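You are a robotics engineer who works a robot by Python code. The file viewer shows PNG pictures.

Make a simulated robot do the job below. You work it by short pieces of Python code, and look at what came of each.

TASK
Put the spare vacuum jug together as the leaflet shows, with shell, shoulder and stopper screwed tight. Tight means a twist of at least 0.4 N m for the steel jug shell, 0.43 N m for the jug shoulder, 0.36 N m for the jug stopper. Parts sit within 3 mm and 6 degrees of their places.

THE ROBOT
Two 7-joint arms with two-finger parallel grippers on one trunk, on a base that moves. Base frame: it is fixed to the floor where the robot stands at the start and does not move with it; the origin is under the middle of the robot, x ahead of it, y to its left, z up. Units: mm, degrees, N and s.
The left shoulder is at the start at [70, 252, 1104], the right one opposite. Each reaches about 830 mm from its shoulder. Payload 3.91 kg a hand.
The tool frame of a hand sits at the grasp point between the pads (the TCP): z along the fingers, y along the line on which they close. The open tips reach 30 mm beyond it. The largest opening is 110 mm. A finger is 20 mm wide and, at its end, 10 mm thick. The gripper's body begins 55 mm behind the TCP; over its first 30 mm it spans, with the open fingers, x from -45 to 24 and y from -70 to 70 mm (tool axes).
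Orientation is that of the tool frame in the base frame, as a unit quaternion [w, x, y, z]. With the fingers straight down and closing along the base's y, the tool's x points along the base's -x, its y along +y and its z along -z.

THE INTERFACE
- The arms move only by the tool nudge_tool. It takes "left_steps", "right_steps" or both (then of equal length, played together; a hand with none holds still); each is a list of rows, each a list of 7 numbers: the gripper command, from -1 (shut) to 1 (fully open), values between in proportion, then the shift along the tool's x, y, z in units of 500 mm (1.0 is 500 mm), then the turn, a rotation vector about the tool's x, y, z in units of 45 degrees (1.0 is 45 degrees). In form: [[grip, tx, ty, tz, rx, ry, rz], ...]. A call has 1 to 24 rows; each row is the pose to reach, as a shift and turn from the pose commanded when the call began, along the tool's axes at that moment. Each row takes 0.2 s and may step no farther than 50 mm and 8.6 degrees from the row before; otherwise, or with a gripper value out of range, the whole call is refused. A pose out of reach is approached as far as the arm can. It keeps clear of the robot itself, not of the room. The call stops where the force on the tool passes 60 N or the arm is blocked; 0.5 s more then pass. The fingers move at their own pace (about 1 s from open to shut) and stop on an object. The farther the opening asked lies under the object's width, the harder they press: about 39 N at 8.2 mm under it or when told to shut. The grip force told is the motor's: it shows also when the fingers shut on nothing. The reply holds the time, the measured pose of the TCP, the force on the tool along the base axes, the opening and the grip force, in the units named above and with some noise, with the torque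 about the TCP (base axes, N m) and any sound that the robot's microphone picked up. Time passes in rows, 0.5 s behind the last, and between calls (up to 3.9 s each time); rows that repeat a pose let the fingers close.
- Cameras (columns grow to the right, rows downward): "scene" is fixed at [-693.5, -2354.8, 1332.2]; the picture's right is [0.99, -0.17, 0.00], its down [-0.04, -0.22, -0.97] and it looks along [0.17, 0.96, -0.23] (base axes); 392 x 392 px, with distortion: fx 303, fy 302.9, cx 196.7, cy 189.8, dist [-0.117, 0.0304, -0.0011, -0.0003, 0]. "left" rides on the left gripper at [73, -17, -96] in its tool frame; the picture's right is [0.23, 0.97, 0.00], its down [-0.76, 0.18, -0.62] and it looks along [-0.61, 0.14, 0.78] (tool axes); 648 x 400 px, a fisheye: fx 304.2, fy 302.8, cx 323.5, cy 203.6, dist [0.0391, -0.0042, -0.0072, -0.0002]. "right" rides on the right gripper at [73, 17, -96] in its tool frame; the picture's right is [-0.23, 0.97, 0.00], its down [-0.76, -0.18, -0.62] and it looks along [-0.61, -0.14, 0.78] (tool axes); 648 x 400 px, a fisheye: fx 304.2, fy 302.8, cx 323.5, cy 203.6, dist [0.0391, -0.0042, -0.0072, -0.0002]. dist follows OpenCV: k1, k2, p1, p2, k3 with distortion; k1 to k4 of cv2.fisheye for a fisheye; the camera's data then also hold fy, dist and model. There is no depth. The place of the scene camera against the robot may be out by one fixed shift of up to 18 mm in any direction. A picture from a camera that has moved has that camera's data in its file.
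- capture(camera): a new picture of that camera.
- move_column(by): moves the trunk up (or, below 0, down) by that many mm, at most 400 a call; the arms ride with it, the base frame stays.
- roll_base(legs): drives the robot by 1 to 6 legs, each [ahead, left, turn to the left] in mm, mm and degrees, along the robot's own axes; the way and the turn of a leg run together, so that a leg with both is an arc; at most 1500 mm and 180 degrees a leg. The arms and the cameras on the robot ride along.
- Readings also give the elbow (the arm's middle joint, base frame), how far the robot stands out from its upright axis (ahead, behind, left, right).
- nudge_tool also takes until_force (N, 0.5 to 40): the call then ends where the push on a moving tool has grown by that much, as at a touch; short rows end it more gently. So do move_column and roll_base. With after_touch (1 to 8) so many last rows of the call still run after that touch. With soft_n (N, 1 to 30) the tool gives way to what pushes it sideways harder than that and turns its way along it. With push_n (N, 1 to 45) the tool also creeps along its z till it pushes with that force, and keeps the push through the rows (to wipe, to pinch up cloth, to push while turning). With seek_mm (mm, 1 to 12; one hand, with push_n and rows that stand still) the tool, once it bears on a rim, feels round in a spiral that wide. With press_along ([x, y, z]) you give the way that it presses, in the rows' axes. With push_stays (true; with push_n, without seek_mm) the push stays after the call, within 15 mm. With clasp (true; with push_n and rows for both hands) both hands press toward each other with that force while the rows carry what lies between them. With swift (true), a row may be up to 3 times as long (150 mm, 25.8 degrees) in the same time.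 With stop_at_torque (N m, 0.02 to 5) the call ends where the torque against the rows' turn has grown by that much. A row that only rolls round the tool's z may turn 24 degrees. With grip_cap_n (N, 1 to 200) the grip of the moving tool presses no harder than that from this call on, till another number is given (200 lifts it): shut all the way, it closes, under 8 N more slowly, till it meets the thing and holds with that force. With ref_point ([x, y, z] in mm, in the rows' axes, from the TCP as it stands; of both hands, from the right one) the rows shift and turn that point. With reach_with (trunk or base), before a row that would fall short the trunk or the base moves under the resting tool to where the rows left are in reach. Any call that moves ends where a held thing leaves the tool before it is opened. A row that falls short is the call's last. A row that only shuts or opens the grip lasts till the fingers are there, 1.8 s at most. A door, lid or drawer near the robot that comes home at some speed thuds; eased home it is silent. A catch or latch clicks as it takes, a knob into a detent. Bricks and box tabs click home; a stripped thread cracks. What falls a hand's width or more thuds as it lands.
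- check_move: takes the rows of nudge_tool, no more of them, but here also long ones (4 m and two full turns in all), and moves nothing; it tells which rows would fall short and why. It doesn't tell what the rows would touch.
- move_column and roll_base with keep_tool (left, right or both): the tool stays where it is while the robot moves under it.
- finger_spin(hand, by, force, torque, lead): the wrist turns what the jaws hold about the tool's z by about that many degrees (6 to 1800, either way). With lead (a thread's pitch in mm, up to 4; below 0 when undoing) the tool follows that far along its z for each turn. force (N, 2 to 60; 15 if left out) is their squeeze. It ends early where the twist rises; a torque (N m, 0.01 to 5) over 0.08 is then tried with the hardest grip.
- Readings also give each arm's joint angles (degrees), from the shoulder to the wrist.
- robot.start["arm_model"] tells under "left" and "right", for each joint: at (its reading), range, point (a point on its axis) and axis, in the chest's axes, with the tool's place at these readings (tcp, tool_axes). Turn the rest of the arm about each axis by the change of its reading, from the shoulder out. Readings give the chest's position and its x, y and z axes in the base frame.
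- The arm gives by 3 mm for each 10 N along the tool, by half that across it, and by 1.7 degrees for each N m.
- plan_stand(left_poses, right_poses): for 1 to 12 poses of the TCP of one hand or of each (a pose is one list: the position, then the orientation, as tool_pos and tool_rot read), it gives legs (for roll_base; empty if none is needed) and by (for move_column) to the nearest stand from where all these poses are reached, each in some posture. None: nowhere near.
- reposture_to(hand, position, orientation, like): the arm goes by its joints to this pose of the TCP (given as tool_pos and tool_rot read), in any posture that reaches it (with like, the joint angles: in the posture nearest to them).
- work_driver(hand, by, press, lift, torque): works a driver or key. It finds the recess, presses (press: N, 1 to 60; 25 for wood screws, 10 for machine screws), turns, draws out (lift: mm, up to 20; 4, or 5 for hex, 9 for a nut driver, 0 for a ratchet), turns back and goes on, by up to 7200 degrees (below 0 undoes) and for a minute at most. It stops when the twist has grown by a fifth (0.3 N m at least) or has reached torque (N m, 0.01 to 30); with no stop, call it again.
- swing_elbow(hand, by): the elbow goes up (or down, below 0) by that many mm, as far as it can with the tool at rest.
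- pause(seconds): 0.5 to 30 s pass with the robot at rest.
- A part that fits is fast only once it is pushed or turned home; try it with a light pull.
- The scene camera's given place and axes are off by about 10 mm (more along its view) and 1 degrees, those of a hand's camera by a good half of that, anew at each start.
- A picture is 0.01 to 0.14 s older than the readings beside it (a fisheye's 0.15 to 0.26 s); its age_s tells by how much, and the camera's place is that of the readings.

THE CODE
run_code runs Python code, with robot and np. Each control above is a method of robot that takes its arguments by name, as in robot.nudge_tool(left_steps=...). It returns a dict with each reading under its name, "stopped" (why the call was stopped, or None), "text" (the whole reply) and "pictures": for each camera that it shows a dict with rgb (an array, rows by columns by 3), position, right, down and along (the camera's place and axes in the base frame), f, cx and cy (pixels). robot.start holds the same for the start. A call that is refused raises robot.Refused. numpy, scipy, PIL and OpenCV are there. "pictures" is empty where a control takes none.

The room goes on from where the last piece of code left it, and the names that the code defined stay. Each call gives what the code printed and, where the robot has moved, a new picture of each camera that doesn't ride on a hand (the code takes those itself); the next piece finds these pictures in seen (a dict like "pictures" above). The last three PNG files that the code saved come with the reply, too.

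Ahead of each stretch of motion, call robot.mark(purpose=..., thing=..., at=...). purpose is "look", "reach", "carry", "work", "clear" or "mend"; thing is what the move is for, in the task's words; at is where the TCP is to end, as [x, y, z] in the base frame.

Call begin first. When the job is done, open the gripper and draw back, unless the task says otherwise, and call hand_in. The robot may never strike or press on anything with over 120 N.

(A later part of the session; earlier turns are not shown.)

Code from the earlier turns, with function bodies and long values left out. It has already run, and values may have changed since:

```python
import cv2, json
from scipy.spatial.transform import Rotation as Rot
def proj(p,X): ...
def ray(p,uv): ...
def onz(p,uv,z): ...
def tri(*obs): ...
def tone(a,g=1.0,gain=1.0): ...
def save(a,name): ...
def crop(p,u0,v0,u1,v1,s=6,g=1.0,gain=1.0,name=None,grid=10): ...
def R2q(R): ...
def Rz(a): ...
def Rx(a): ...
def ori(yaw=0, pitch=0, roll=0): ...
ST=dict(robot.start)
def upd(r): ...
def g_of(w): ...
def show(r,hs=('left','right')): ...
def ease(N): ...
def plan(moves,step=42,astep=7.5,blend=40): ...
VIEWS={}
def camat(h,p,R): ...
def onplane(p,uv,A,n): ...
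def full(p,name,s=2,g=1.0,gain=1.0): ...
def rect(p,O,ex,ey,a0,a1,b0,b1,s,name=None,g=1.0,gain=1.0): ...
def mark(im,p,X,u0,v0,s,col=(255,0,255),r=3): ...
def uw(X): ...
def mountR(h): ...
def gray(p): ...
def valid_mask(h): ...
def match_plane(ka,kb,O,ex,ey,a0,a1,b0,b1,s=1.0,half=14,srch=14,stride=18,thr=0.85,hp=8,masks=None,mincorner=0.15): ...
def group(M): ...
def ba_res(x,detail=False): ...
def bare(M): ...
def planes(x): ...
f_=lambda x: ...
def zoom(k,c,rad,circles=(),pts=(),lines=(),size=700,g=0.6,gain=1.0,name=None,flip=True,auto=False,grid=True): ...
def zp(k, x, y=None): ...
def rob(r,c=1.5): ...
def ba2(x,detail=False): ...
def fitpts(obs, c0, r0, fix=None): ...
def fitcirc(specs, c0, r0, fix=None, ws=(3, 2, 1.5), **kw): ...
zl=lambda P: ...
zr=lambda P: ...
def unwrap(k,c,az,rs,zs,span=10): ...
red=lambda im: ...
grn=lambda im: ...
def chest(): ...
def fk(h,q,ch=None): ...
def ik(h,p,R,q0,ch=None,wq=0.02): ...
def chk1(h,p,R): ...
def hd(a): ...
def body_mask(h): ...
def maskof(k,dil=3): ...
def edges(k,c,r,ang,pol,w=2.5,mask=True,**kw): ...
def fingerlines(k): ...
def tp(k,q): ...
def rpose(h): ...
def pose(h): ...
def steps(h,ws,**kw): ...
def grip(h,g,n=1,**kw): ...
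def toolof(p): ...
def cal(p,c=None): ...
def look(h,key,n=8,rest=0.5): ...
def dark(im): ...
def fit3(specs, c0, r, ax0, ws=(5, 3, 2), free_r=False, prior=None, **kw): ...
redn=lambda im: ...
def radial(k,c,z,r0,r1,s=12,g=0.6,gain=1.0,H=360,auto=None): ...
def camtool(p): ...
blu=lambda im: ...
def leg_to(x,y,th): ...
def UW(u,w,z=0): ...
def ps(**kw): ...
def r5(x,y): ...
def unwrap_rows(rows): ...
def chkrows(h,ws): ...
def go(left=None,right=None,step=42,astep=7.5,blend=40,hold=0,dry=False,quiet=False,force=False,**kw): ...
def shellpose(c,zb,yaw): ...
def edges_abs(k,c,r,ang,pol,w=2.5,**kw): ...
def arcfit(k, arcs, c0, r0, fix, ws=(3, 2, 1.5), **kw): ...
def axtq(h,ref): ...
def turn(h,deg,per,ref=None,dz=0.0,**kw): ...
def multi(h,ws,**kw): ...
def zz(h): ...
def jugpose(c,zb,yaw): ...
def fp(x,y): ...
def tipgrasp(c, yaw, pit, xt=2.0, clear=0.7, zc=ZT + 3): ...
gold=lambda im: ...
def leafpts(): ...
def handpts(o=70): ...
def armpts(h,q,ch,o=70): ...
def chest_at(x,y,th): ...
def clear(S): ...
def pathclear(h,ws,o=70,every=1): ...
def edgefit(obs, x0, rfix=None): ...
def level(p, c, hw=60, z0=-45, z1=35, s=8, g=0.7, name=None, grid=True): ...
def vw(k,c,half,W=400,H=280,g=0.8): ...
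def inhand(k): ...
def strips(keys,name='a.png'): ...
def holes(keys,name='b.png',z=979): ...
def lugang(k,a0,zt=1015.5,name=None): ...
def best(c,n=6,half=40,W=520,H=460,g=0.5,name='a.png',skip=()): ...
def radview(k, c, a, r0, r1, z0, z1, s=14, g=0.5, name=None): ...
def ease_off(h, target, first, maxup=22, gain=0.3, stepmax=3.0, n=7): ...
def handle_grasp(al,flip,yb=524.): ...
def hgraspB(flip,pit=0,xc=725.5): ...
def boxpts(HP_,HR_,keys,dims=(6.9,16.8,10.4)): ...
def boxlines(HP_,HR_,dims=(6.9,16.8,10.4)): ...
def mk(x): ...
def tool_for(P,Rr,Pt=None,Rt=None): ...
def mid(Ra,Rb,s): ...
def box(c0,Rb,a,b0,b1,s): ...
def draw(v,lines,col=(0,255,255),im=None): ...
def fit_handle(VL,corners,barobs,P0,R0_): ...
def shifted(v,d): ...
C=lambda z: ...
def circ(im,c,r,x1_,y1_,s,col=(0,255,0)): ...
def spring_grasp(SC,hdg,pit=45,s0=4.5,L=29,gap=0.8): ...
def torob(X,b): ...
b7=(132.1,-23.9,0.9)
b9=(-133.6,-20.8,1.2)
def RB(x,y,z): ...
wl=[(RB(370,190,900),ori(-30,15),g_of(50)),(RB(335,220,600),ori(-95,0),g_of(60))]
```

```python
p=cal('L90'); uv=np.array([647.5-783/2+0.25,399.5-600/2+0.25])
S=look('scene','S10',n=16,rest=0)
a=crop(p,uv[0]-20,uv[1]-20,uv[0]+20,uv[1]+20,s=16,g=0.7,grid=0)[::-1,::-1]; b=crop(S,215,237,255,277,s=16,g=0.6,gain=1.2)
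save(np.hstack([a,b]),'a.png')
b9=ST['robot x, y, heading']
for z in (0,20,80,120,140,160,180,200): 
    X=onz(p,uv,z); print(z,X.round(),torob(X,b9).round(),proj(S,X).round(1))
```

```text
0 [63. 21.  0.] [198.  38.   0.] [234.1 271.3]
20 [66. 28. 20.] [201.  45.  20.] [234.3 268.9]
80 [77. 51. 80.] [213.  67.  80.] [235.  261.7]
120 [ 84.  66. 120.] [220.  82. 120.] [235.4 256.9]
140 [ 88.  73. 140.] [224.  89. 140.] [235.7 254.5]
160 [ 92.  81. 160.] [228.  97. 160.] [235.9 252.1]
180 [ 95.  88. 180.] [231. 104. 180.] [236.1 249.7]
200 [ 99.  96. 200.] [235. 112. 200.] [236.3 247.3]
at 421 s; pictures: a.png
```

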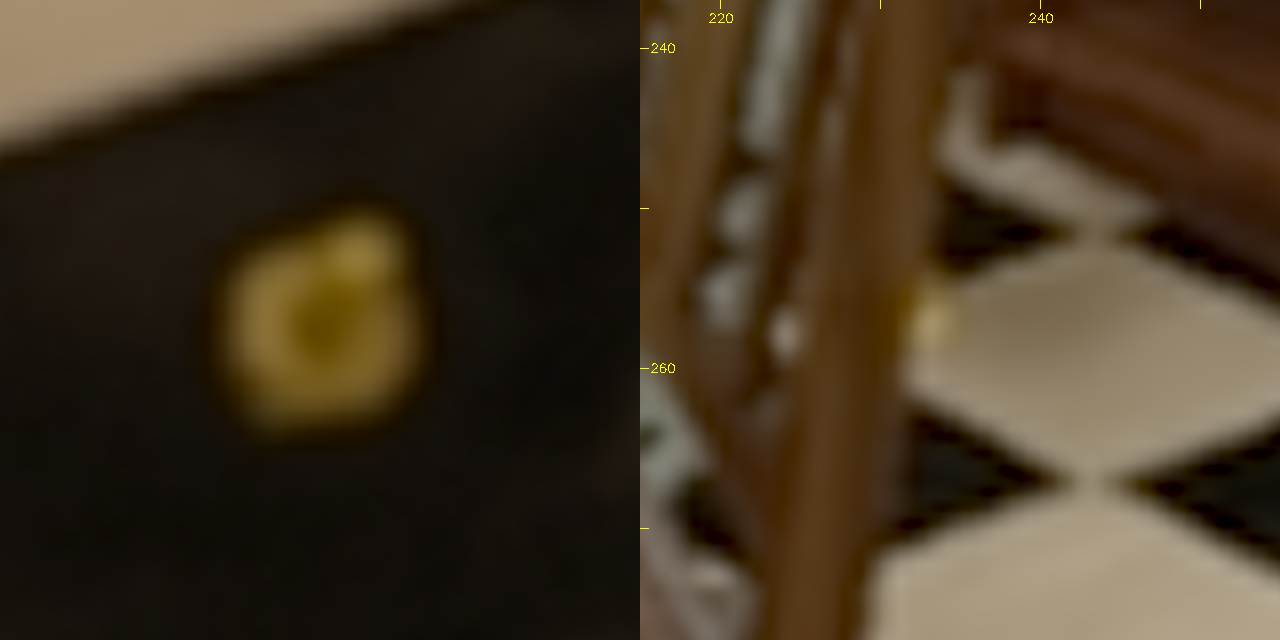

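```python
def fl(x,y): return np.array([647.5-x/2+0.25,399.5-y/2+0.25])
tc=[fl(693,593),fl(496,645),fl(636,435),fl(762,782),fl(866,533),fl(598,320)]
g=cv2.cvtColor(np.clip(p['rgb'],0,255).astype(np.uint8),cv2.COLOR_RGB2GRAY)
tcr=cv2.cornerSubPix(g,np.array(tc,np.float32).reshape(-1,1,2),(5,5),(-1,-1),(3,30,0.01)).reshape(-1,2)
Xs=[onz(p,u.astype(float),0) for u in tcr]
gs=cv2.cvtColor(np.clip(S['rgb'],0,255).astype(np.uint8),cv2.COLOR_RGB2GRAY)
for X in Xs:
    u0=proj(S,X); print(X.round(),u0.round(1))
sc=np.array([[243.3,267.1],[261.1,260.0],[262.8,277.7],[243.3,251.5]],np.float32)
print(cv2.cornerSubPix(gs,sc.reshape(-1,1,2).copy(),(3,3),(-1,-1),(3,30,0.01)).reshape(-1,2))
```

```text
[172.  24.   0.] [245.5 270. ]
[387. 128.   0.] [263.4 262.8]
[ 275. -191.    0.] [265.1 280.7]
[ 69. 240.   0.] [228.3 260.5]
[-44. -80.   0.] [225.6 277.9]
[ 378. -407.    0.] [287.4 292.8]
[[243.02 267.43]
 [261.06 259.9 ]
 [262.81 277.65]
 [245.26 251.86]]
at 421 s; pictures: none, as the robot has not moved
```

```python
A=[];B=[]
for o,d in ((p['position'],ray(p,uv)),(S['position'],ray(S,np.array([232.6+2.4,256.9+2.8])))):
    M=np.eye(3)-np.outer(d,d); A.append(M); B.append(M@o)
PL=np.linalg.lstsq(np.vstack(A),np.concatenate(B),rcond=None)[0]; print(PL.round(),torob(PL,b9).round())
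print(proj(S,PL),proj(p,PL),uv)
for name,R_ in (('vert -90',ori(-90,0)),('vert 0',ori(0,0)),('vert 180',ori(180,0)),('180,20',ori(180,20)),('180,35',ori(180,35)),('0,-35',ori(0,-35)),('-135,30',ori(-135,30)),('-90,30',ori(-90,30)),('-90,45',ori(-90,45)),('45,-45',ori(45,-45)),('-135,50',ori(-135,50))):
    for dz in (8,40):
        p_=PL+np.array([0,0,dz])-R_[:,2]*24
        print(name,dz,'L',ps(left=[(p_,R_)]))
```

```text
[79. 57. 96.] [215.  73.  96.]
[235.08 259.71] [255.92  99.61] [256.25  99.75]
vert -90 8 L legs: [[-75.0, -75.0, 0.0]] | by: -300.0
vert -90 40 L legs: [[-75.0, 0.0, 0.0]] | by: -300.0
vert 0 8 L legs: [[-75.0, -75.0, 0.0]] | by: -300.0
vert 0 40 L legs: [[-75.0, 0.0, 0.0]] | by: -300.0
vert 180 8 L legs: [[-75.0, -75.0, 0.0]] | by: -300.0
vert 180 40 L legs: [[-75.0, 0.0, 0.0]] | by: -300.0
180,20 8 L legs: [[0.0, 0.0, -15.0]] | by: -300.0
180,20 40 L legs: [] | by: -300.0
180,35 8 L legs: [[75.0, -225.0, 0.0]] | by: -300.0
180,35 40 L legs: [[75.0, -75.0, 0.0]] | by: -300.0
0,-35 8 L legs: [[75.0, -225.0, 0.0]] | by: -300.0
0,-35 40 L legs: [[75.0, -150.0, 0.0]] | by: -300.0
-135,30 8 L legs: [[75.0, -75.0, 0.0]] | by: -300.0
-135,30 40 L legs: [] | by: -300.0
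-90,30 8 L legs: [] | by: -300.0
-90,30 40 L legs: [[0.0, -75.0, 0.0]] | by: -300.0
-90,45 8 L legs: [[-75.0, -75.0, 0.0]] | by: -300.0
-90,45 40 L legs: [] | by: -300.0
45,-45 8 L legs: [[0.0, -150.0, 0.0]] | by: -300.0
45,-45 40 L legs: [[75.0, -75.0, 0.0]] | by: -300.0
-135,50 8 L legs: [[150.0, -225.0, 0.0]] | by: -300.0
-135,50 40 L legs: [[75.0, -75.0, 0.0]] | by: -300.0
at 421 s; pictures: scene
```

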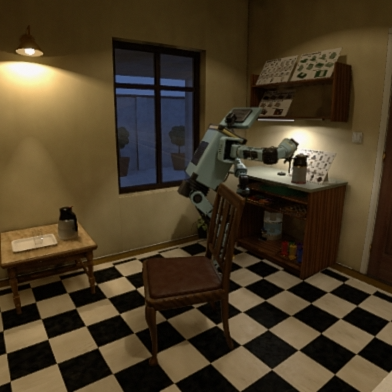

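```python
import time
t0=time.time(); RES={}
top_=PL+np.array([0,0,17.])
for flip in (0,1):
  for pit in (15,30,45,60):
    line=[]
    for yw in (150,180,210,240,270,300,330):
        R_=ori(yw,pit) if not flip else ori(yw+180,-pit)
        p_=top_-R_[:,2]*24
        r=robot.plan_stand(left_poses=[list(map(float,p_))+R2q(R_)])
        ok=r['legs']==[] or r['legs']==()
        RES[(flip,pit,yw)]=(r['legs'],r['by']); line.append(('%5d'%r['by']) if ok else '    .')
    print(flip,pit,line,round(time.time()-t0))
```

```text
0 15 ['    .', '    .', ' -300', '    .', '    .', '    .', '    .'] 2
0 30 ['    .', '    .', '    .', ' -300', ' -300', '    .', '    .'] 3
0 45 ['    .', '    .', '    .', '    .', ' -300', '    .', '    .'] 5
0 60 ['    .', '    .', '    .', '    .', ' -300', ' -300', '    .'] 6
1 15 ['    .', '    .', '    .', '    .', '    .', '    .', '    .'] 8
1 30 ['    .', '    .', '    .', ' -300', ' -300', '    .', '    .'] 10
1 45 ['    .', '    .', '    .', '    .', ' -300', '    .', '    .'] 12
1 60 ['    .', '    .', '    .', '    .', ' -300', ' -300', '    .'] 14
at 421 s; pictures: scene
```

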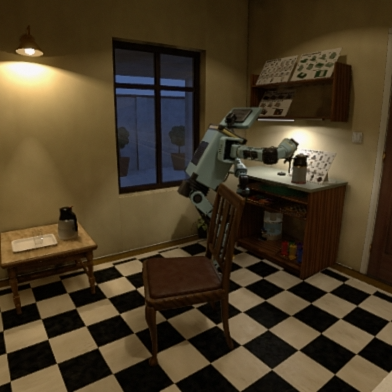

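```python
def rimpts(k,pts): return (k,np.array([fl(*q) for q in pts]))
obs=[rimpts('R80',[(486,738),(500,708),(540,688),(590,680),(622,690),(636,712),(620,745),(580,764),(530,769),(500,762)]),
     rimpts('R68',[(137,562),(121,590),(115,630),(128,668),(155,682),(190,672),(215,648)]),
     rimpts('L76',[(385,336),(358,358),(350,385),(362,413),(390,428)])]
x,res=fitpts(obs,(100,620,330),130); print(x,res)
BIN=x
V=best(np.array([x[0],x[1],x[2]-80]),n=6,half=330,W=520,H=460,g=0.55,skip=[k for k in VIEWS if k not in('R80','R68','R70','L76','L75','L89','L88','L78','L80')])
```

```text
[ 97.1  603.13 315.61 141.93] 3.169962434999917
[(1167, 'L75', [596.0, 145.0, 1186.0]), (1248, 'R68', [546.0, -102.0, 1163.0]), (1260, 'L80', [677.0, -19.0, 1165.0]), (1284, 'R80', [319.0, -377.0, 1035.0]), (1293, 'L78', [666.0, -99.0, 1160.0])]
at 421 s; pictures: a.png
```

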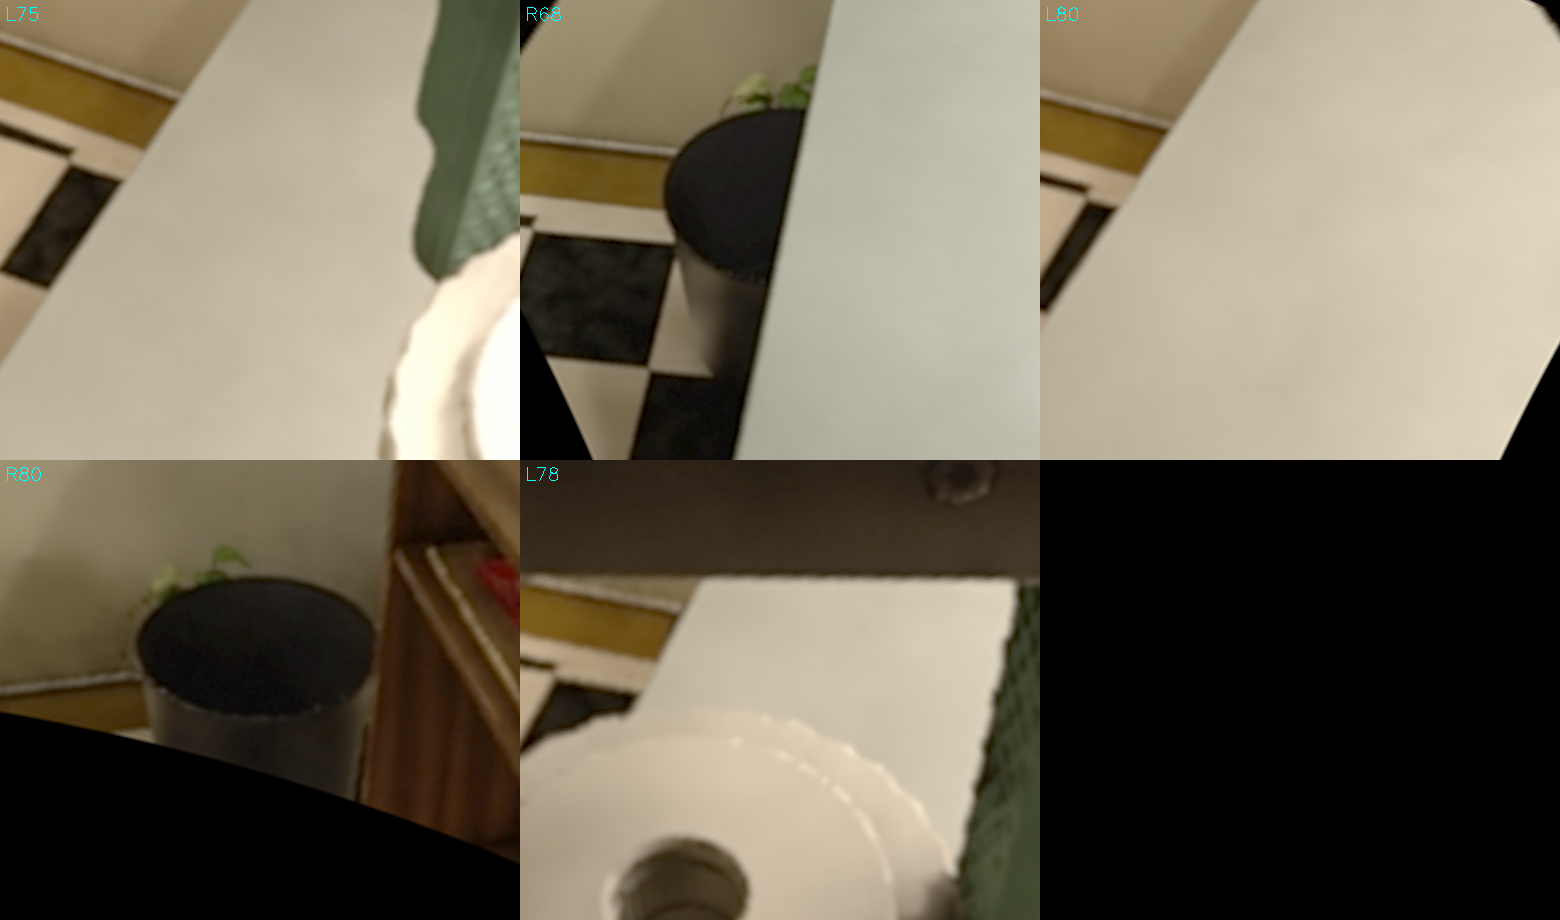

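```python
robot.mark(purpose='mend',thing='yellow plunger that fell off the counter',at=[120,230,240])
r=go(left=[(np.array([120,230,540.]),ori(270,32),g_of(40))])
look('left','L91',rest=0)
r=upd(robot.move_column(by=-300)); show(r); print(r['text'].split('trunk')[-1])
look('left','L92'); full(cal('L92'),'a.png',g=0.55)
S=look('scene','S11',rest=0); im=S['rgb'][90:300,150:360]; save(tone(cv2.resize(im,None,fx=6,fy=6,interpolation=cv2.INTER_CUBIC),0.6,1.2),'c.png')
```

```text
t 422.6 stopped: None
  left [120.2, 229.2, 541.5] z [0.007, -0.529, -0.849] yaw -89.8 F [0.2, 1.1, -0.5] T [-0.02, 0.03, -0.05] open 41.9 gf 0.0 
     q [85.3, 53.4, -132.4, 100.8, 50.2, -4.0, -20.8] elb [94.9, 488.6, 965.9]
  >> left joints allow a turn about the tool's z of: [280.0, -240.0]
  >> stops so far: 2
t 426.7 stopped: None
  left [121.1, 230.1, 241.7] z [0.007, -0.526, -0.85] yaw -89.9 F [-0.6, 0.0, 0.0] T [0.01, 0.0, -0.02] open 39.9 gf 0.1 
     q [83.0, 62.5, -115.2, 108.5, 32.0, -11.2, -15.4] elb [93.8, 516.4, 645.8]
  right [332.8, -254.1, 721.8] z [-0.063, 0.705, -0.707] yaw 95.3 F [-0.5, -0.1, 0.0] T [-0.01, -0.01, -0.03] open 70.2 gf 0.1 
     q [88.6, 65.3, -21.3, 124.0, 118.5, -85.8, -40.1] elb [140.9, -568.1, 708.2]
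  >> stops so far: 2
 travel left (down, up): [-70.0, 444.0]
robot x, y, heading: [-134.0, -20.8, 1.2]
stands out: [522.0, 317.0, 610.0, 630.0]
chest position: [-5.1, -19.8, 813.6]
chest axes: [[0.6901, 0.0147, -0.7236], [-0.0213, 0.9998, 0.0], [0.7234, 0.0154, 0.6902]]
stops so far: 2
at 427 s; pictures: scene, a.png, c.png
```

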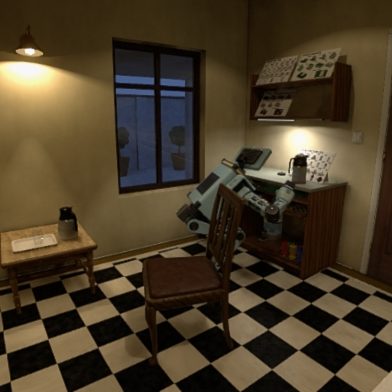

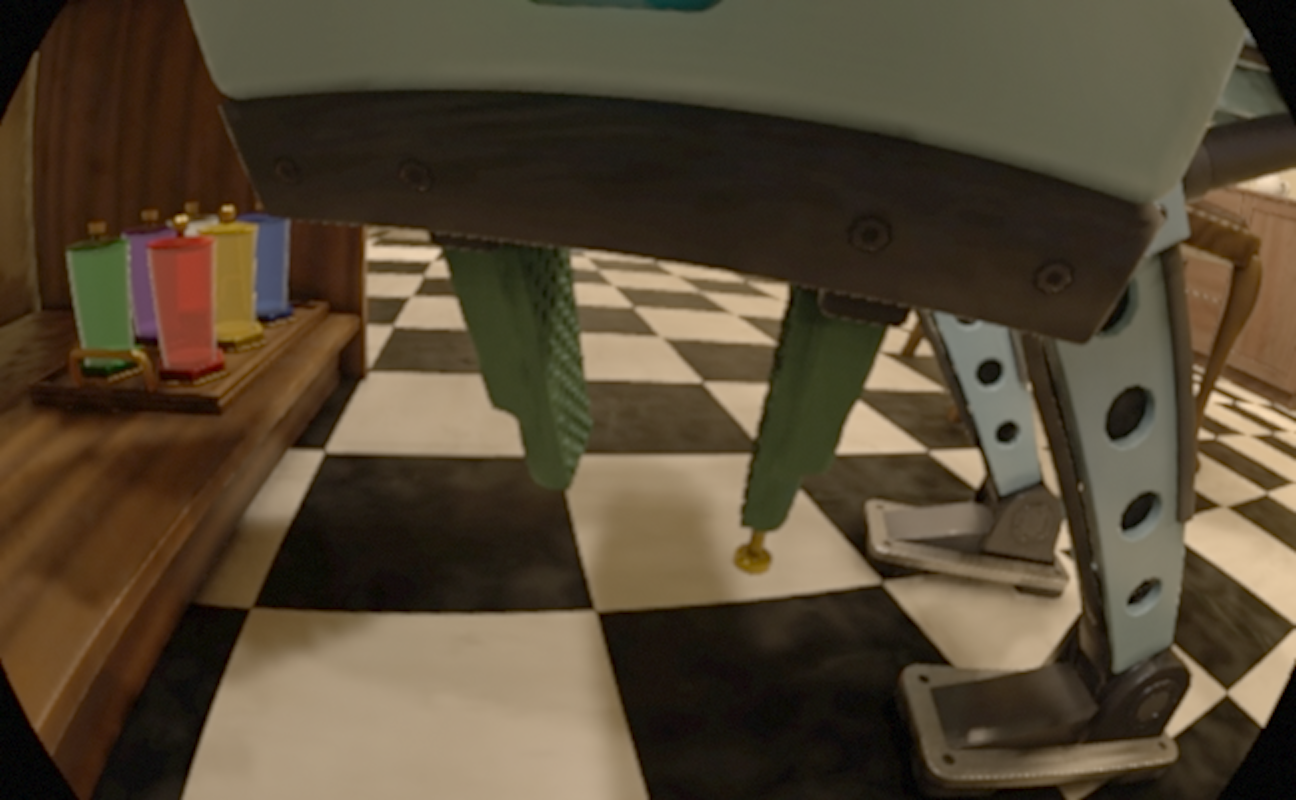

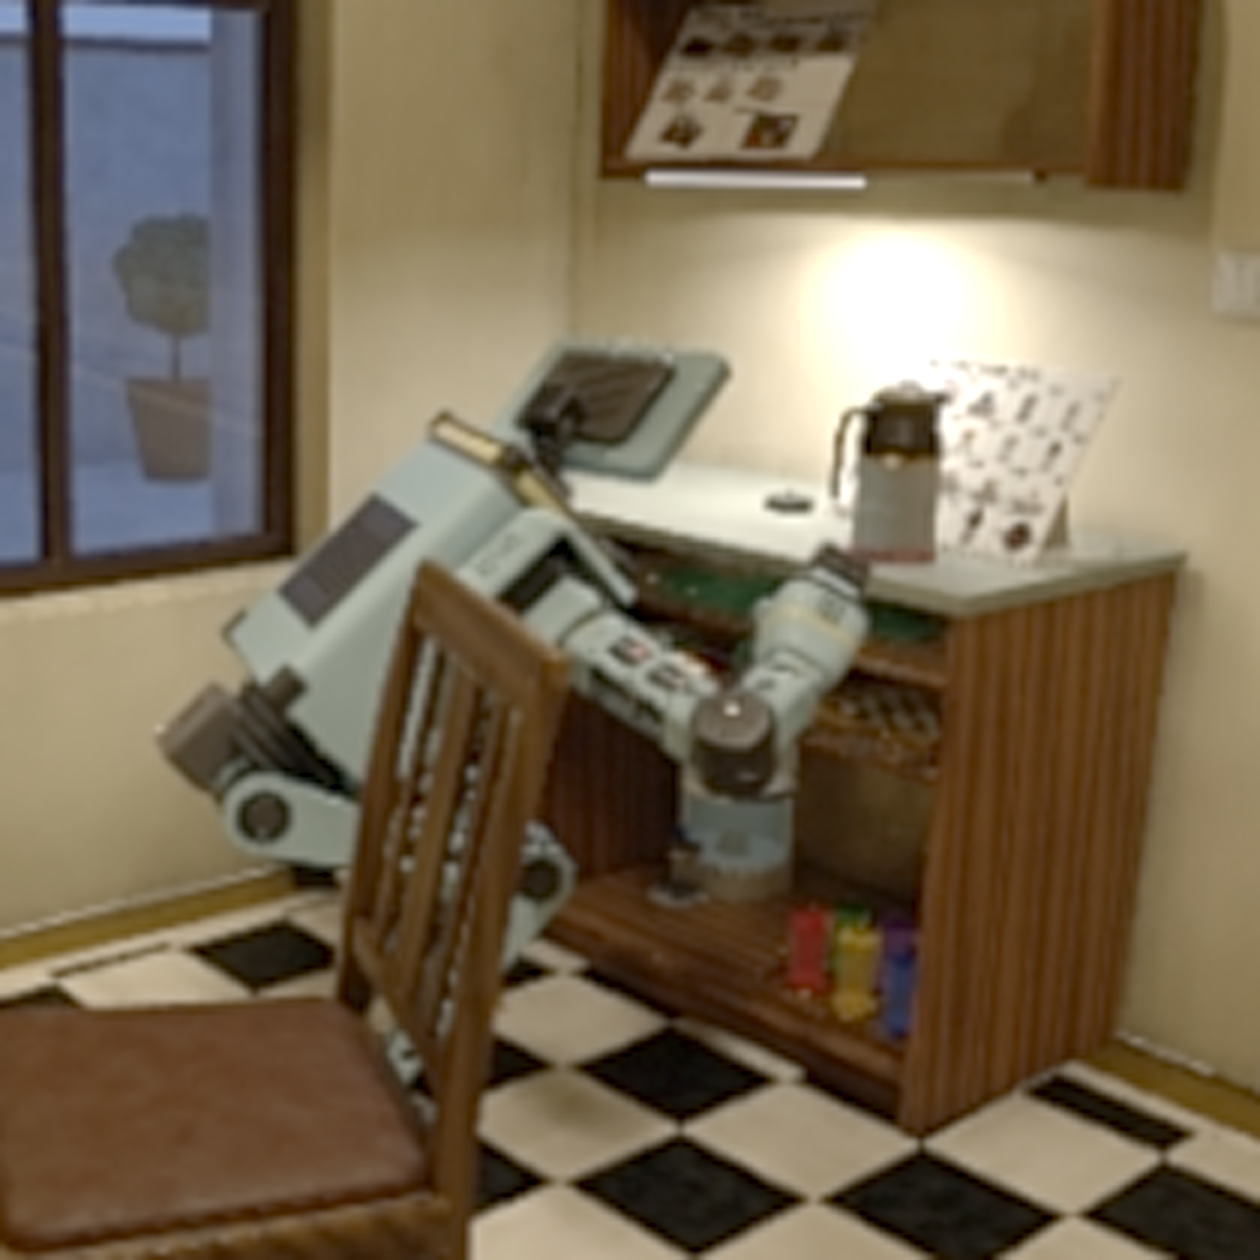

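```python
def yel(k,c,rad=25):
    q=cal(k); u0=proj(q,c); a=q['rgb'].astype(float)
    m=(a[...,0]>45)&(a[...,1]>0.62*a[...,0])&(a[...,2]<0.3*a[...,0])
    Y,X=np.nonzero(m); s=np.hypot(X-u0[0],Y-u0[1])<rad
    return np.array([X[s].mean(),Y[s].mean()]),s.sum()
VV={k:vw(k,PL,35,W=490,H=490,g=0.7) for k in ('L90','L91','L92')}
save(np.hstack([v['rgb'] for v in VV.values()]),'a.png')
for k in VV: print(k,yel(k,PL),cal(k)['position'].round())
```

```text
L90 (array([256.  ,  99.48]), np.int64(109)) [188. 281. 695.]
code262:5: RuntimeWarning: Mean of empty slice.
  return np.array([X[s].mean(),Y[s].mean()]),s.sum()
numpy/_core/_methods.py:144: RuntimeWarning: invalid value encountered in scalar divide
  ret = ret.dtype.type(ret / rcount)
L91 (array([nan, nan]), np.int64(0)) [105. 343. 584.]
L92 (array([271.24, 119.7 ]), np.int64(67)) [106. 344. 284.]
at 427 s; pictures: a.png
```

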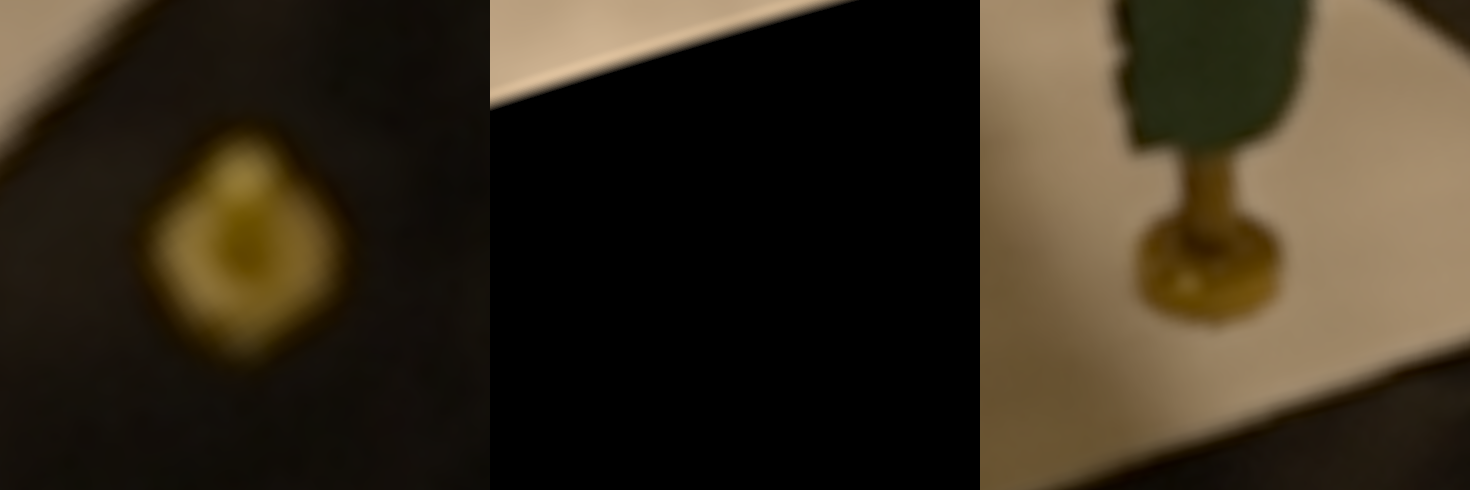

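```python
X,e=tri((VV['L90'],np.array([245,262.])),(VV['L92'],np.array([229,268.]))); print(X,e)
PH=X
top_=PH+np.array([0,0,30.])
for yw in (255,270,285):
  for pit in (30,40,50,60):
    R_=ori(yw,pit); p_=top_+np.array([0,0,-9.])-R_[:,2]*25
    pre_=p_-R_[:,2]*45
    print(yw,pit,p_.round(),chkrows('left',[(pre_,R_),(p_,R_)])[:260])
```

```text
[80.97 58.54 93.58] [0.88, 0.88]
255 30 [ 84.  71. 136.] every row is in reach
255 40 [ 85.  74. 134.] every row is in reach
255 50 [ 86.  77. 131.] every row is in reach
255 60 [ 87.  79. 127.] every row is in reach
270 30 [ 81.  71. 136.] every row is in reach
270 40 [ 81.  75. 134.] every row is in reach
270 50 [ 81.  78. 131.] every row is in reach
270 60 [ 81.  80. 127.] every row is in reach
285 30 [ 78.  71. 136.] left hand would fall short: row 1, 2 (row 1: the arm would meet the robot's body; short by 25.0 mm and 2.0 degrees; the last pose is in reach with the trunk moved by 50.0 mm; with reach_with the robot looks for a place from which the rows are in reach)
285 40 [ 77.  74. 134.] left hand would fall short: row 2 (row 2: the arm would meet the robot's body; short by 26.0 mm and 0.0 degrees; another posture of the arm reaches the last pose; with reach_with the robot looks for a place from which the rows are in reach)
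285 50 [ 76.  77. 131.] every row is in reach
285 60 [ 75.  79. 127.] every row is in reach
at 427 s; pictures: scene
```

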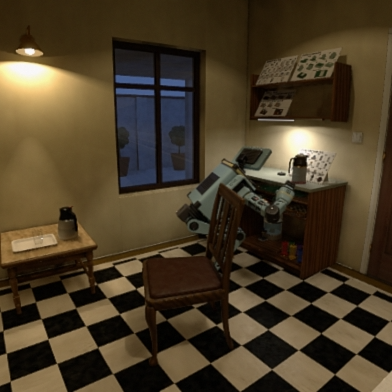

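```python
RPL=ori(260,45); gp_=np.array([PH[0],PH[1],115.5]); PG_=gp_-RPL[:,2]*22; pre_=PG_-RPL[:,2]*45
robot.mark(purpose='mend',thing='yellow plunger that fell off the counter',at=[float(v) for v in PG_])
r=go(left=[(pre_,RPL,g_of(34))],step=34)
look('left','L93'); full(cal('L93'),'a.png',g=0.55)
VV['L93']=vw('L93',PH+np.array([0,0,10.]),35,W=700,H=700,g=0.7); save(VV['L93']['rgb'],'b.png')
level(cal('L93'),PH+np.array([0,0,0.]),hw=30,z0=-15,z1=45,s=12,g=0.7,name='c.png');
```

```text
t 428.7 stopped: None
  left [88.6, 103.8, 162.7] z [-0.122, -0.695, -0.708] yaw -100.1 F [-0.3, -0.5, -0.6] T [-0.01, 0.0, 0.01] open 33.8 gf 0.1 
     q [78.6, 36.2, -122.0, 85.1, 33.1, 4.8, -15.1] elb [140.1, 412.1, 550.3]
  >> left joints allow a turn about the tool's z of: [250.0, -220.0]
  >> stops so far: 2
right = [-1.    0.09  0.  ]
at 429 s; pictures: scene, a.png, b.png, c.png
```

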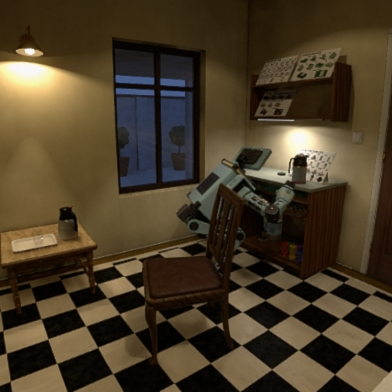

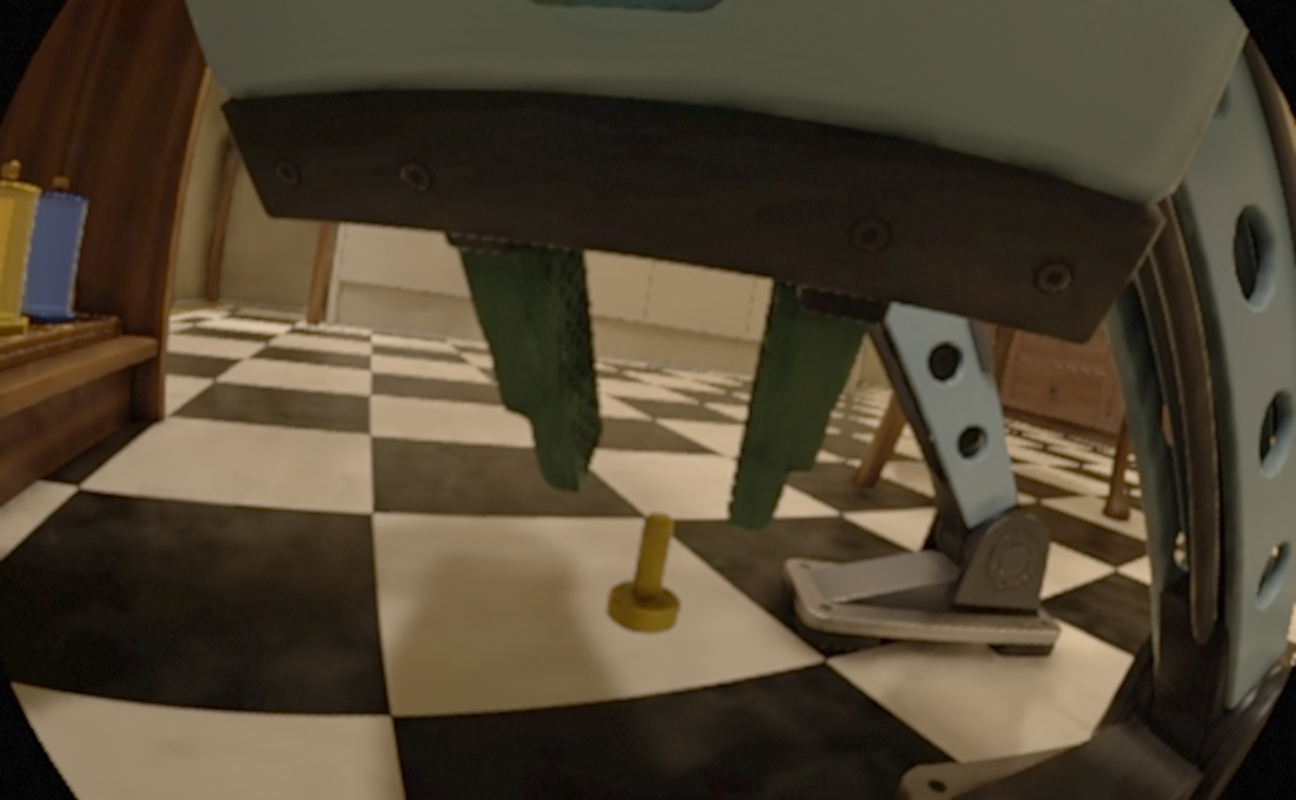

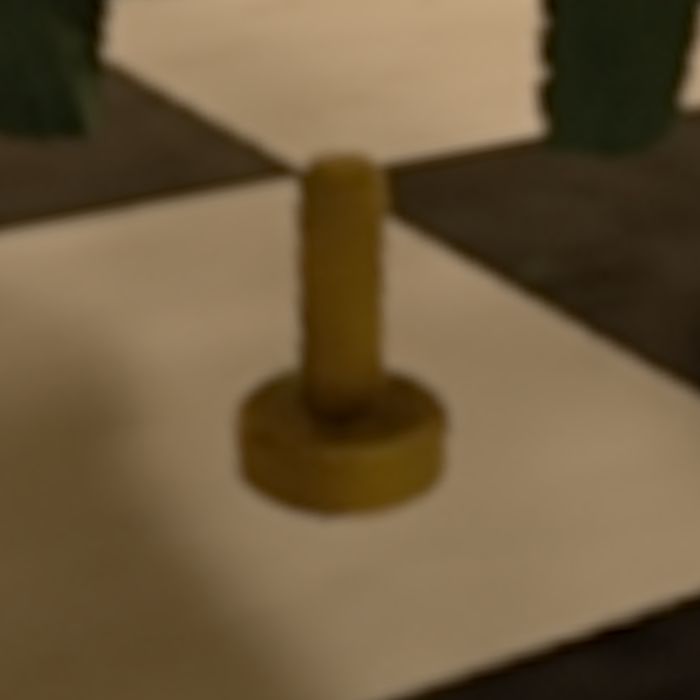

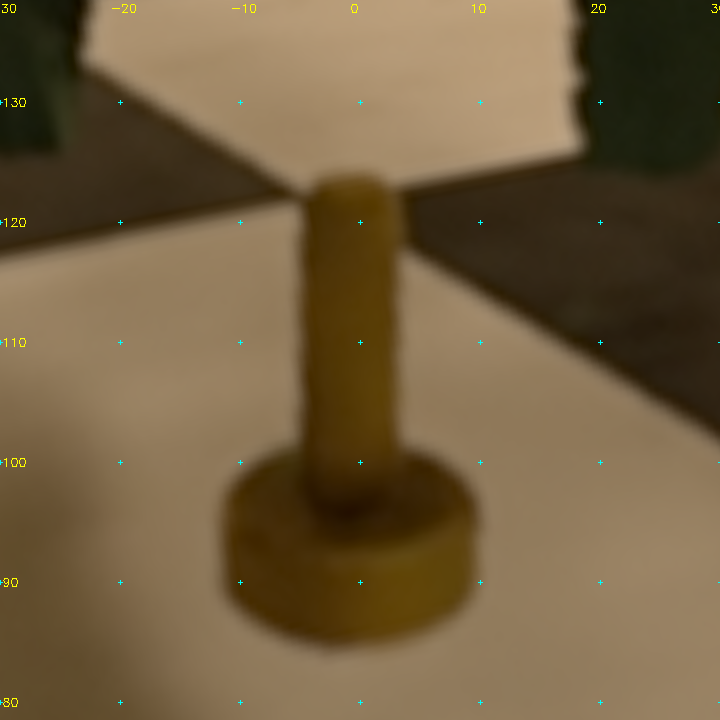

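```python
X,e=tri((VV['L90'],np.array([245,262.])),(VV['L92'],np.array([229,268.])),(VV['L93'],np.array([343,441.]))); print(X,e)
PH=np.array([81.8,58.3,93.0]); 
gp_=np.array([PH[0],PH[1],115.0]); PG_=gp_-RPL[:,2]*22
r=go(left=[(PG_,RPL,g_of(26))],step=16,until_force=4)
look('left','L94'); full(cal('L94'),'a.png',g=0.55)
level(cal('L94'),PH+np.array([0,0,0.]),hw=30,z0=-15,z1=45,s=12,g=0.7,name='c.png');
```

```text
[81.21 58.52 93.49] [1.13, 0.63, 0.49]
t 431.8 stopped: None
  left [84.3, 75.4, 132.2] z [-0.126, -0.699, -0.704] yaw -100.0 F [0.1, 0.3, 0.3] T [-0.02, -0.01, -0.01] open 26.1 gf 0.1 
     q [75.7, 28.4, -122.6, 74.8, 33.7, 8.0, -13.0] elb [135.3, 370.1, 522.7]
  >> left joints allow a turn about the tool's z of: [30.0, -30.0]
  >> stops so far: 2
right = [-1.    0.07  0.  ]
at 432 s; pictures: scene, a.png, c.png
```

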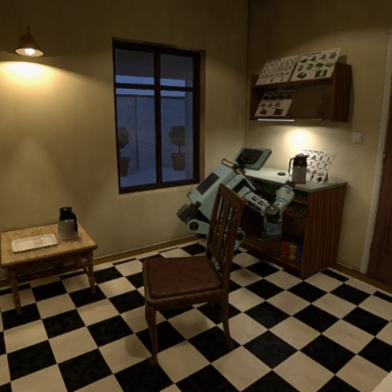

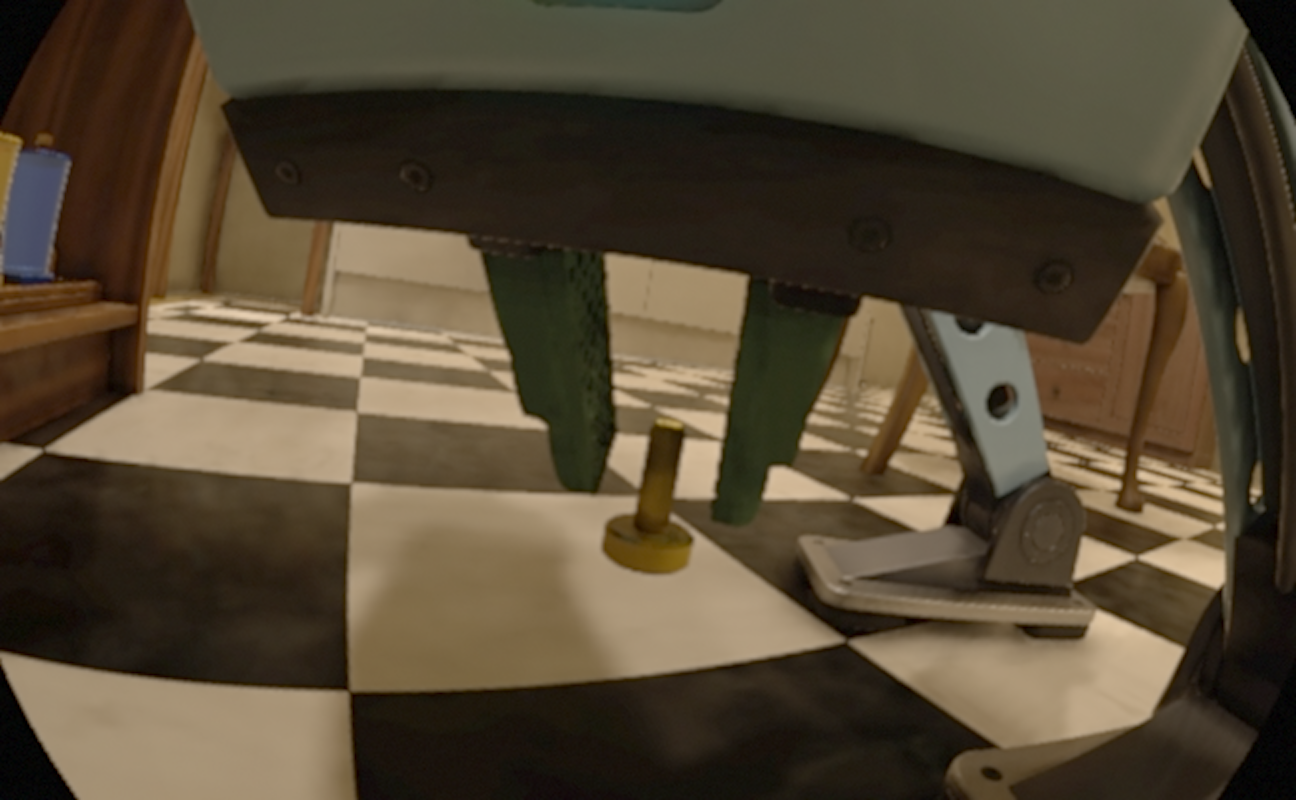

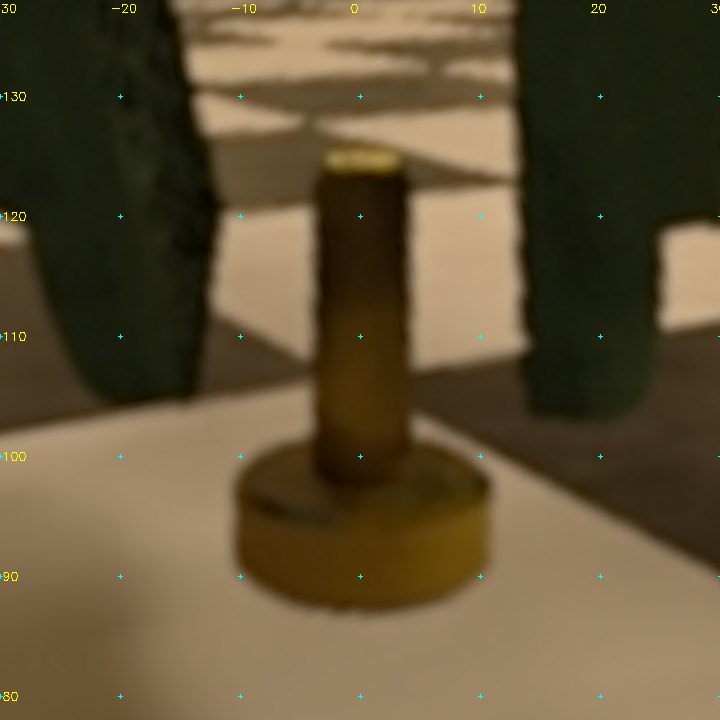

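```python
r=grip('left',-1,n=5,grip_cap_n=26)
look('left','L95',rest=0)
level(cal('L95'),PH,hw=30,z0=-15,z1=45,s=12,g=0.7,name='c.png')
t,R=toolof(VIEWS['L95']); HD=R.T@(np.array([81.8,58.3,94.0])-t); HAX=R.T@np.array([0,0,-1.]); print(HD,HAX)
```

```text
t 434.3 stopped: None
  left [84.7, 75.5, 132.2] z [-0.125, -0.7, -0.703] yaw -99.9 F [0.7, 0.3, -0.3] T [0.0, -0.01, -0.01] open 7.2 gf 23.8 
     q [75.7, 28.4, -122.6, 74.9, 33.7, 8.0, -13.1] elb [135.3, 370.1, 522.7]
  >> left joints allow a turn about the tool's z of: [220.0, -120.0]
  >> stops so far: 2
right = [-1.    0.07  0.  ]
[14.94  0.21 39.25] [0.71 0.   0.7 ]
at 434 s; pictures: scene, c.png
```

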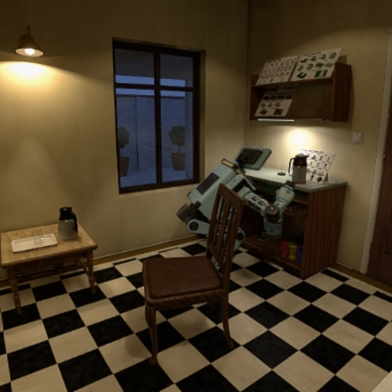

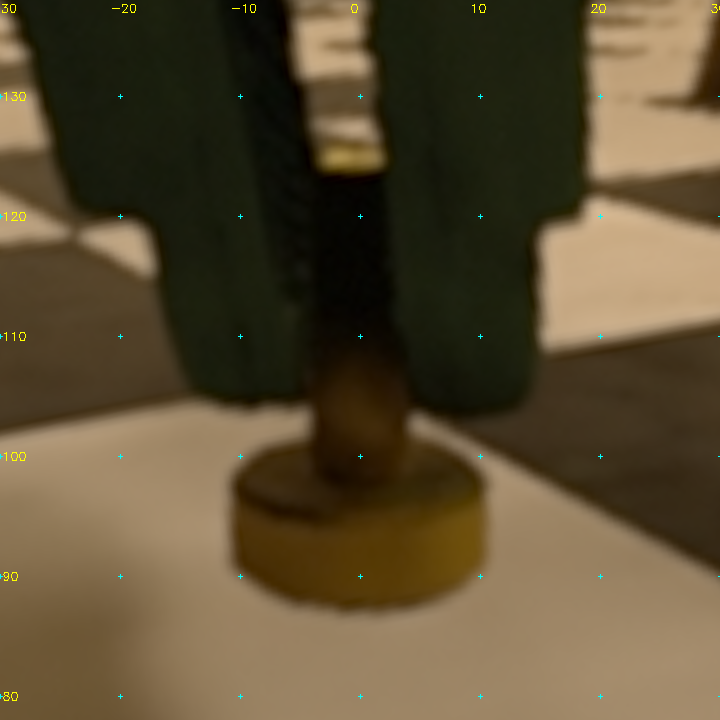

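```python
robot.mark(purpose='mend',thing='yellow plunger that fell off the counter',at=[135,230,570])
t,R=rpose('left')
r=go(left=[(t+np.array([3,12,28.]),RPL,-1),(np.array([135,230,265.]),ori(265,40),-1)],step=34,blend=20)
if not r.get('stopped') and r['left_opening']>5:
    r=upd(robot.move_column(by=305)); show(r); print(r['text'].split('trunk')[-1])
look('left','L96'); full(cal('L96'),'a.png',g=0.55)
```

```text
t 436.4 stopped: None
  left [136.5, 229.9, 264.0] z [-0.052, -0.639, -0.767] yaw -94.9 F [0.7, -0.3, -0.2] T [0.0, -0.03, -0.01] open 7.2 gf 23.9 
     q [104.9, 57.3, -140.2, 106.6, 32.0, 4.6, -9.8] elb [153.5, 503.7, 675.7]
  >> left joints allow a turn about the tool's z of: [260.0, -210.0]
  >> stops so far: 2
t 440.6 stopped: None
  left [135.5, 229.6, 568.4] z [-0.053, -0.638, -0.768] yaw -94.9 F [-0.3, 0.0, -0.2] T [-0.02, 0.0, -0.04] open 7.2 gf 23.8 
     q [94.4, 49.7, -143.3, 97.6, 15.3, 11.3, 15.9] elb [123.4, 478.7, 996.1]
  right [332.5, -254.5, 1024.8] z [-0.066, 0.705, -0.706] yaw 95.2 F [-0.3, -0.3, -0.1] T [0.0, 0.02, 0.0] open 70.2 gf 0.0 
     q [76.2, 50.2, -21.6, 108.9, 108.7, -97.1, -42.7] elb [129.1, -519.6, 980.5]
  >> stops so far: 2
 travel left (down, up): [-375.0, 139.0]
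robot x, y, heading: [-134.0, -20.8, 1.2]
stands out: [523.0, 299.0, 575.0, 581.0]
chest position: [-81.8, -20.7, 1120.6]
chest axes: [[0.8749, 0.0186, -0.484], [-0.0213, 0.9998, 0.0], [0.4838, 0.0103, 0.8751]]
stops so far: 2
at 441 s; pictures: scene, a.png
```

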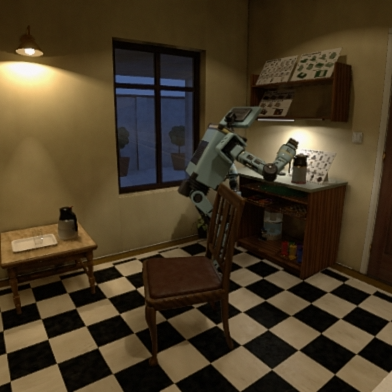

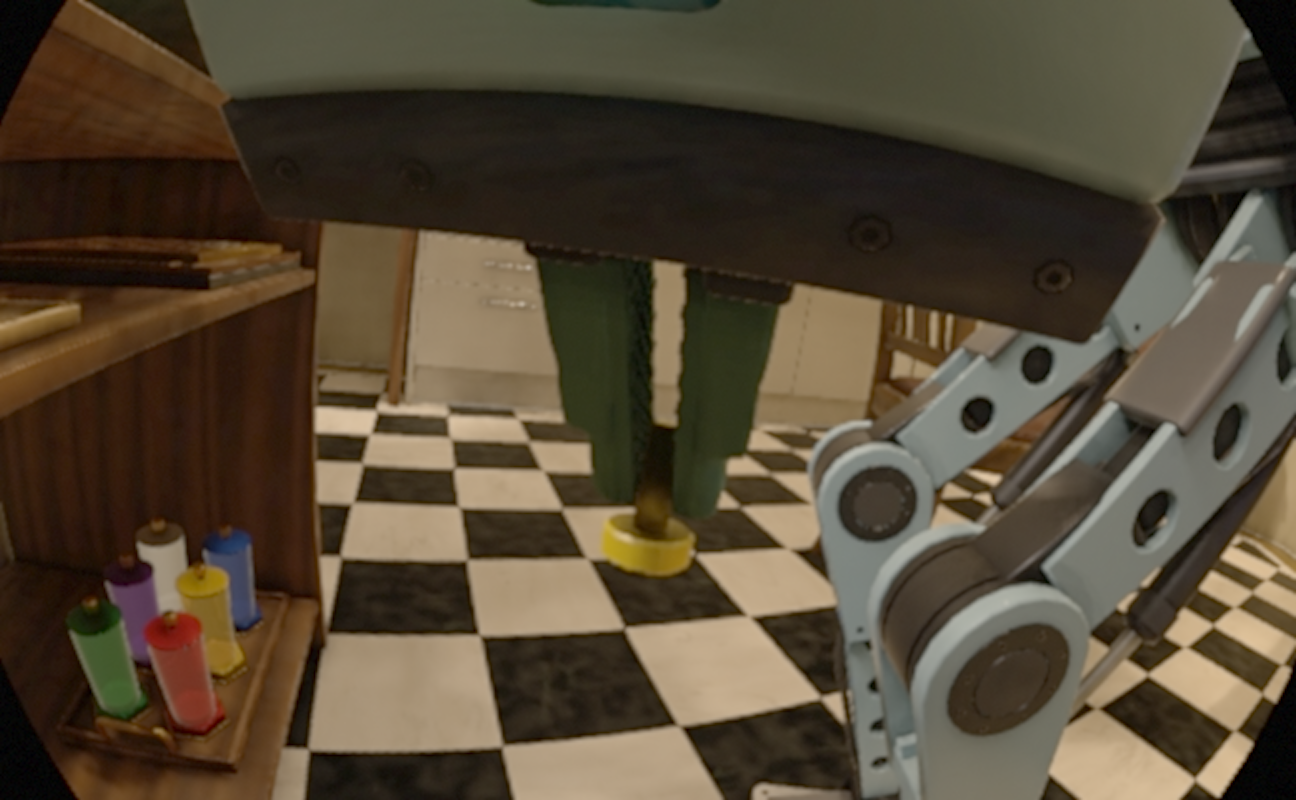

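```python
def handover(H,al,psi,hdg=-90):
    d=np.array([0,-np.cos(np.radians(al)),np.sin(np.radians(al))]); e0=np.array([1.,0,0]); dn=np.cross(d,e0); dn=dn if dn[2]<0 else -dn
    e=np.cos(np.radians(psi))*e0+np.sin(np.radians(psi))*dn
    z=(d+e)/np.sqrt(2); x=(d-e)/np.sqrt(2); RL=Rz(hdg+90)@np.c_[x,np.cross(z,x),z]; d=Rz(hdg+90)@d
    pL=H-RL@HD; RR=ori(hdg+180,90-al); pR=H-RR[:,2]*27
    return pL,RL,pR,RR,d
H=np.array([330,-50,960.])
tL,RL0=rpose('left'); tR,RR0=rpose('right')
for al,psi,hdg in ((20,0,-90),(20,30,-90),(20,60,-90),(35,0,-90),(35,30,-90),(35,0,-105),(35,30,-105),(35,60,-105)):
    pL,RL,pR,RR,d=handover(H,al,psi,hdg)
    wl=[(np.array([200,150,800.]),mid(RL0,RL,0.5),-1),(pL,RL,-1)]; wr=[(pR+d*45,RR,g_of(40))]
    print(al,psi,hdg,'rotL',round(np.degrees(Rot.from_matrix(RL0.T@RL).magnitude())),'back to vertical',round(np.degrees(np.arccos(-RL[2,2]))),end=' '); go(left=wl,right=wr,dry=True)
    out,N=plan({'left':wl}); q=np.array(ST['left_joint angles']); cl=[]
    for p_,R_,g in out['left']: q,e=ik('left',p_,R_,q,chest()); cl.append(clear(armpts('left',q,chest(),10))[2])
    print('    qL',q.round(),min(cl),'qR',ik('right',pR,RR,np.array(ST['right_joint angles']),chest())[0].round())
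```

```text
20 0 -90 rotL 138 back to vertical 104 20 rows: every row is in reach
    qL [  93.   36. -106.  126.  119.   57.   38.] 51.0 qR [ 62.  30. -27. 115.  95. -69. -39.]
20 30 -90 rotL 152 back to vertical 85 22 rows: every row is in reach
    qL [ 115.   40. -115.  132.  147.   44.   56.] 49.0 qR [ 62.  30. -27. 115.  95. -69. -39.]
20 60 -90 rotL 167 back to vertical 71 24 rows: every row is in reach
    qL [ 93.  45. -77. 126.  52. -27. 171.] 46.0 qR [ 62.  30. -27. 115.  95. -69. -39.]
35 0 -90 rotL 147 back to vertical 114 22 rows: every row is in reach
    qL [  88.   32. -106.  119.  106.   65.   55.] 39.0 qR [ 72.  30. -33. 116.  87. -79. -28.]
35 30 -90 rotL 158 back to vertical 97 23 rows: every row is in reach
    qL [ 104.   39. -112.  127.  124.   47.   75.] 32.0 qR [ 72.  30. -33. 116.  87. -79. -28.]
35 0 -105 rotL 142 back to vertical 114 21 rows: every row is in reach
    qL [  96.   35. -111.  115.   94.   56.   77.] 24.0 qR [ 66.  29. -30. 125.  72. -78. -11.]
35 30 -105 rotL 151 back to vertical 97 22 rows: every row is in reach
    qL [ 109.   41. -114.  119.   96.   33.  107.] 20.0 qR [ 66.  29. -30. 125.  72. -78. -11.]
35 60 -105 rotL 163 back to vertical 84 24 rows: every row is in reach
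    qL [ 133.   33. -135.  111.   69.   35.  171.] 21.0 qR [ 66.  29. -30. 125.  72. -78. -11.]
at 441 s; pictures: scene
```

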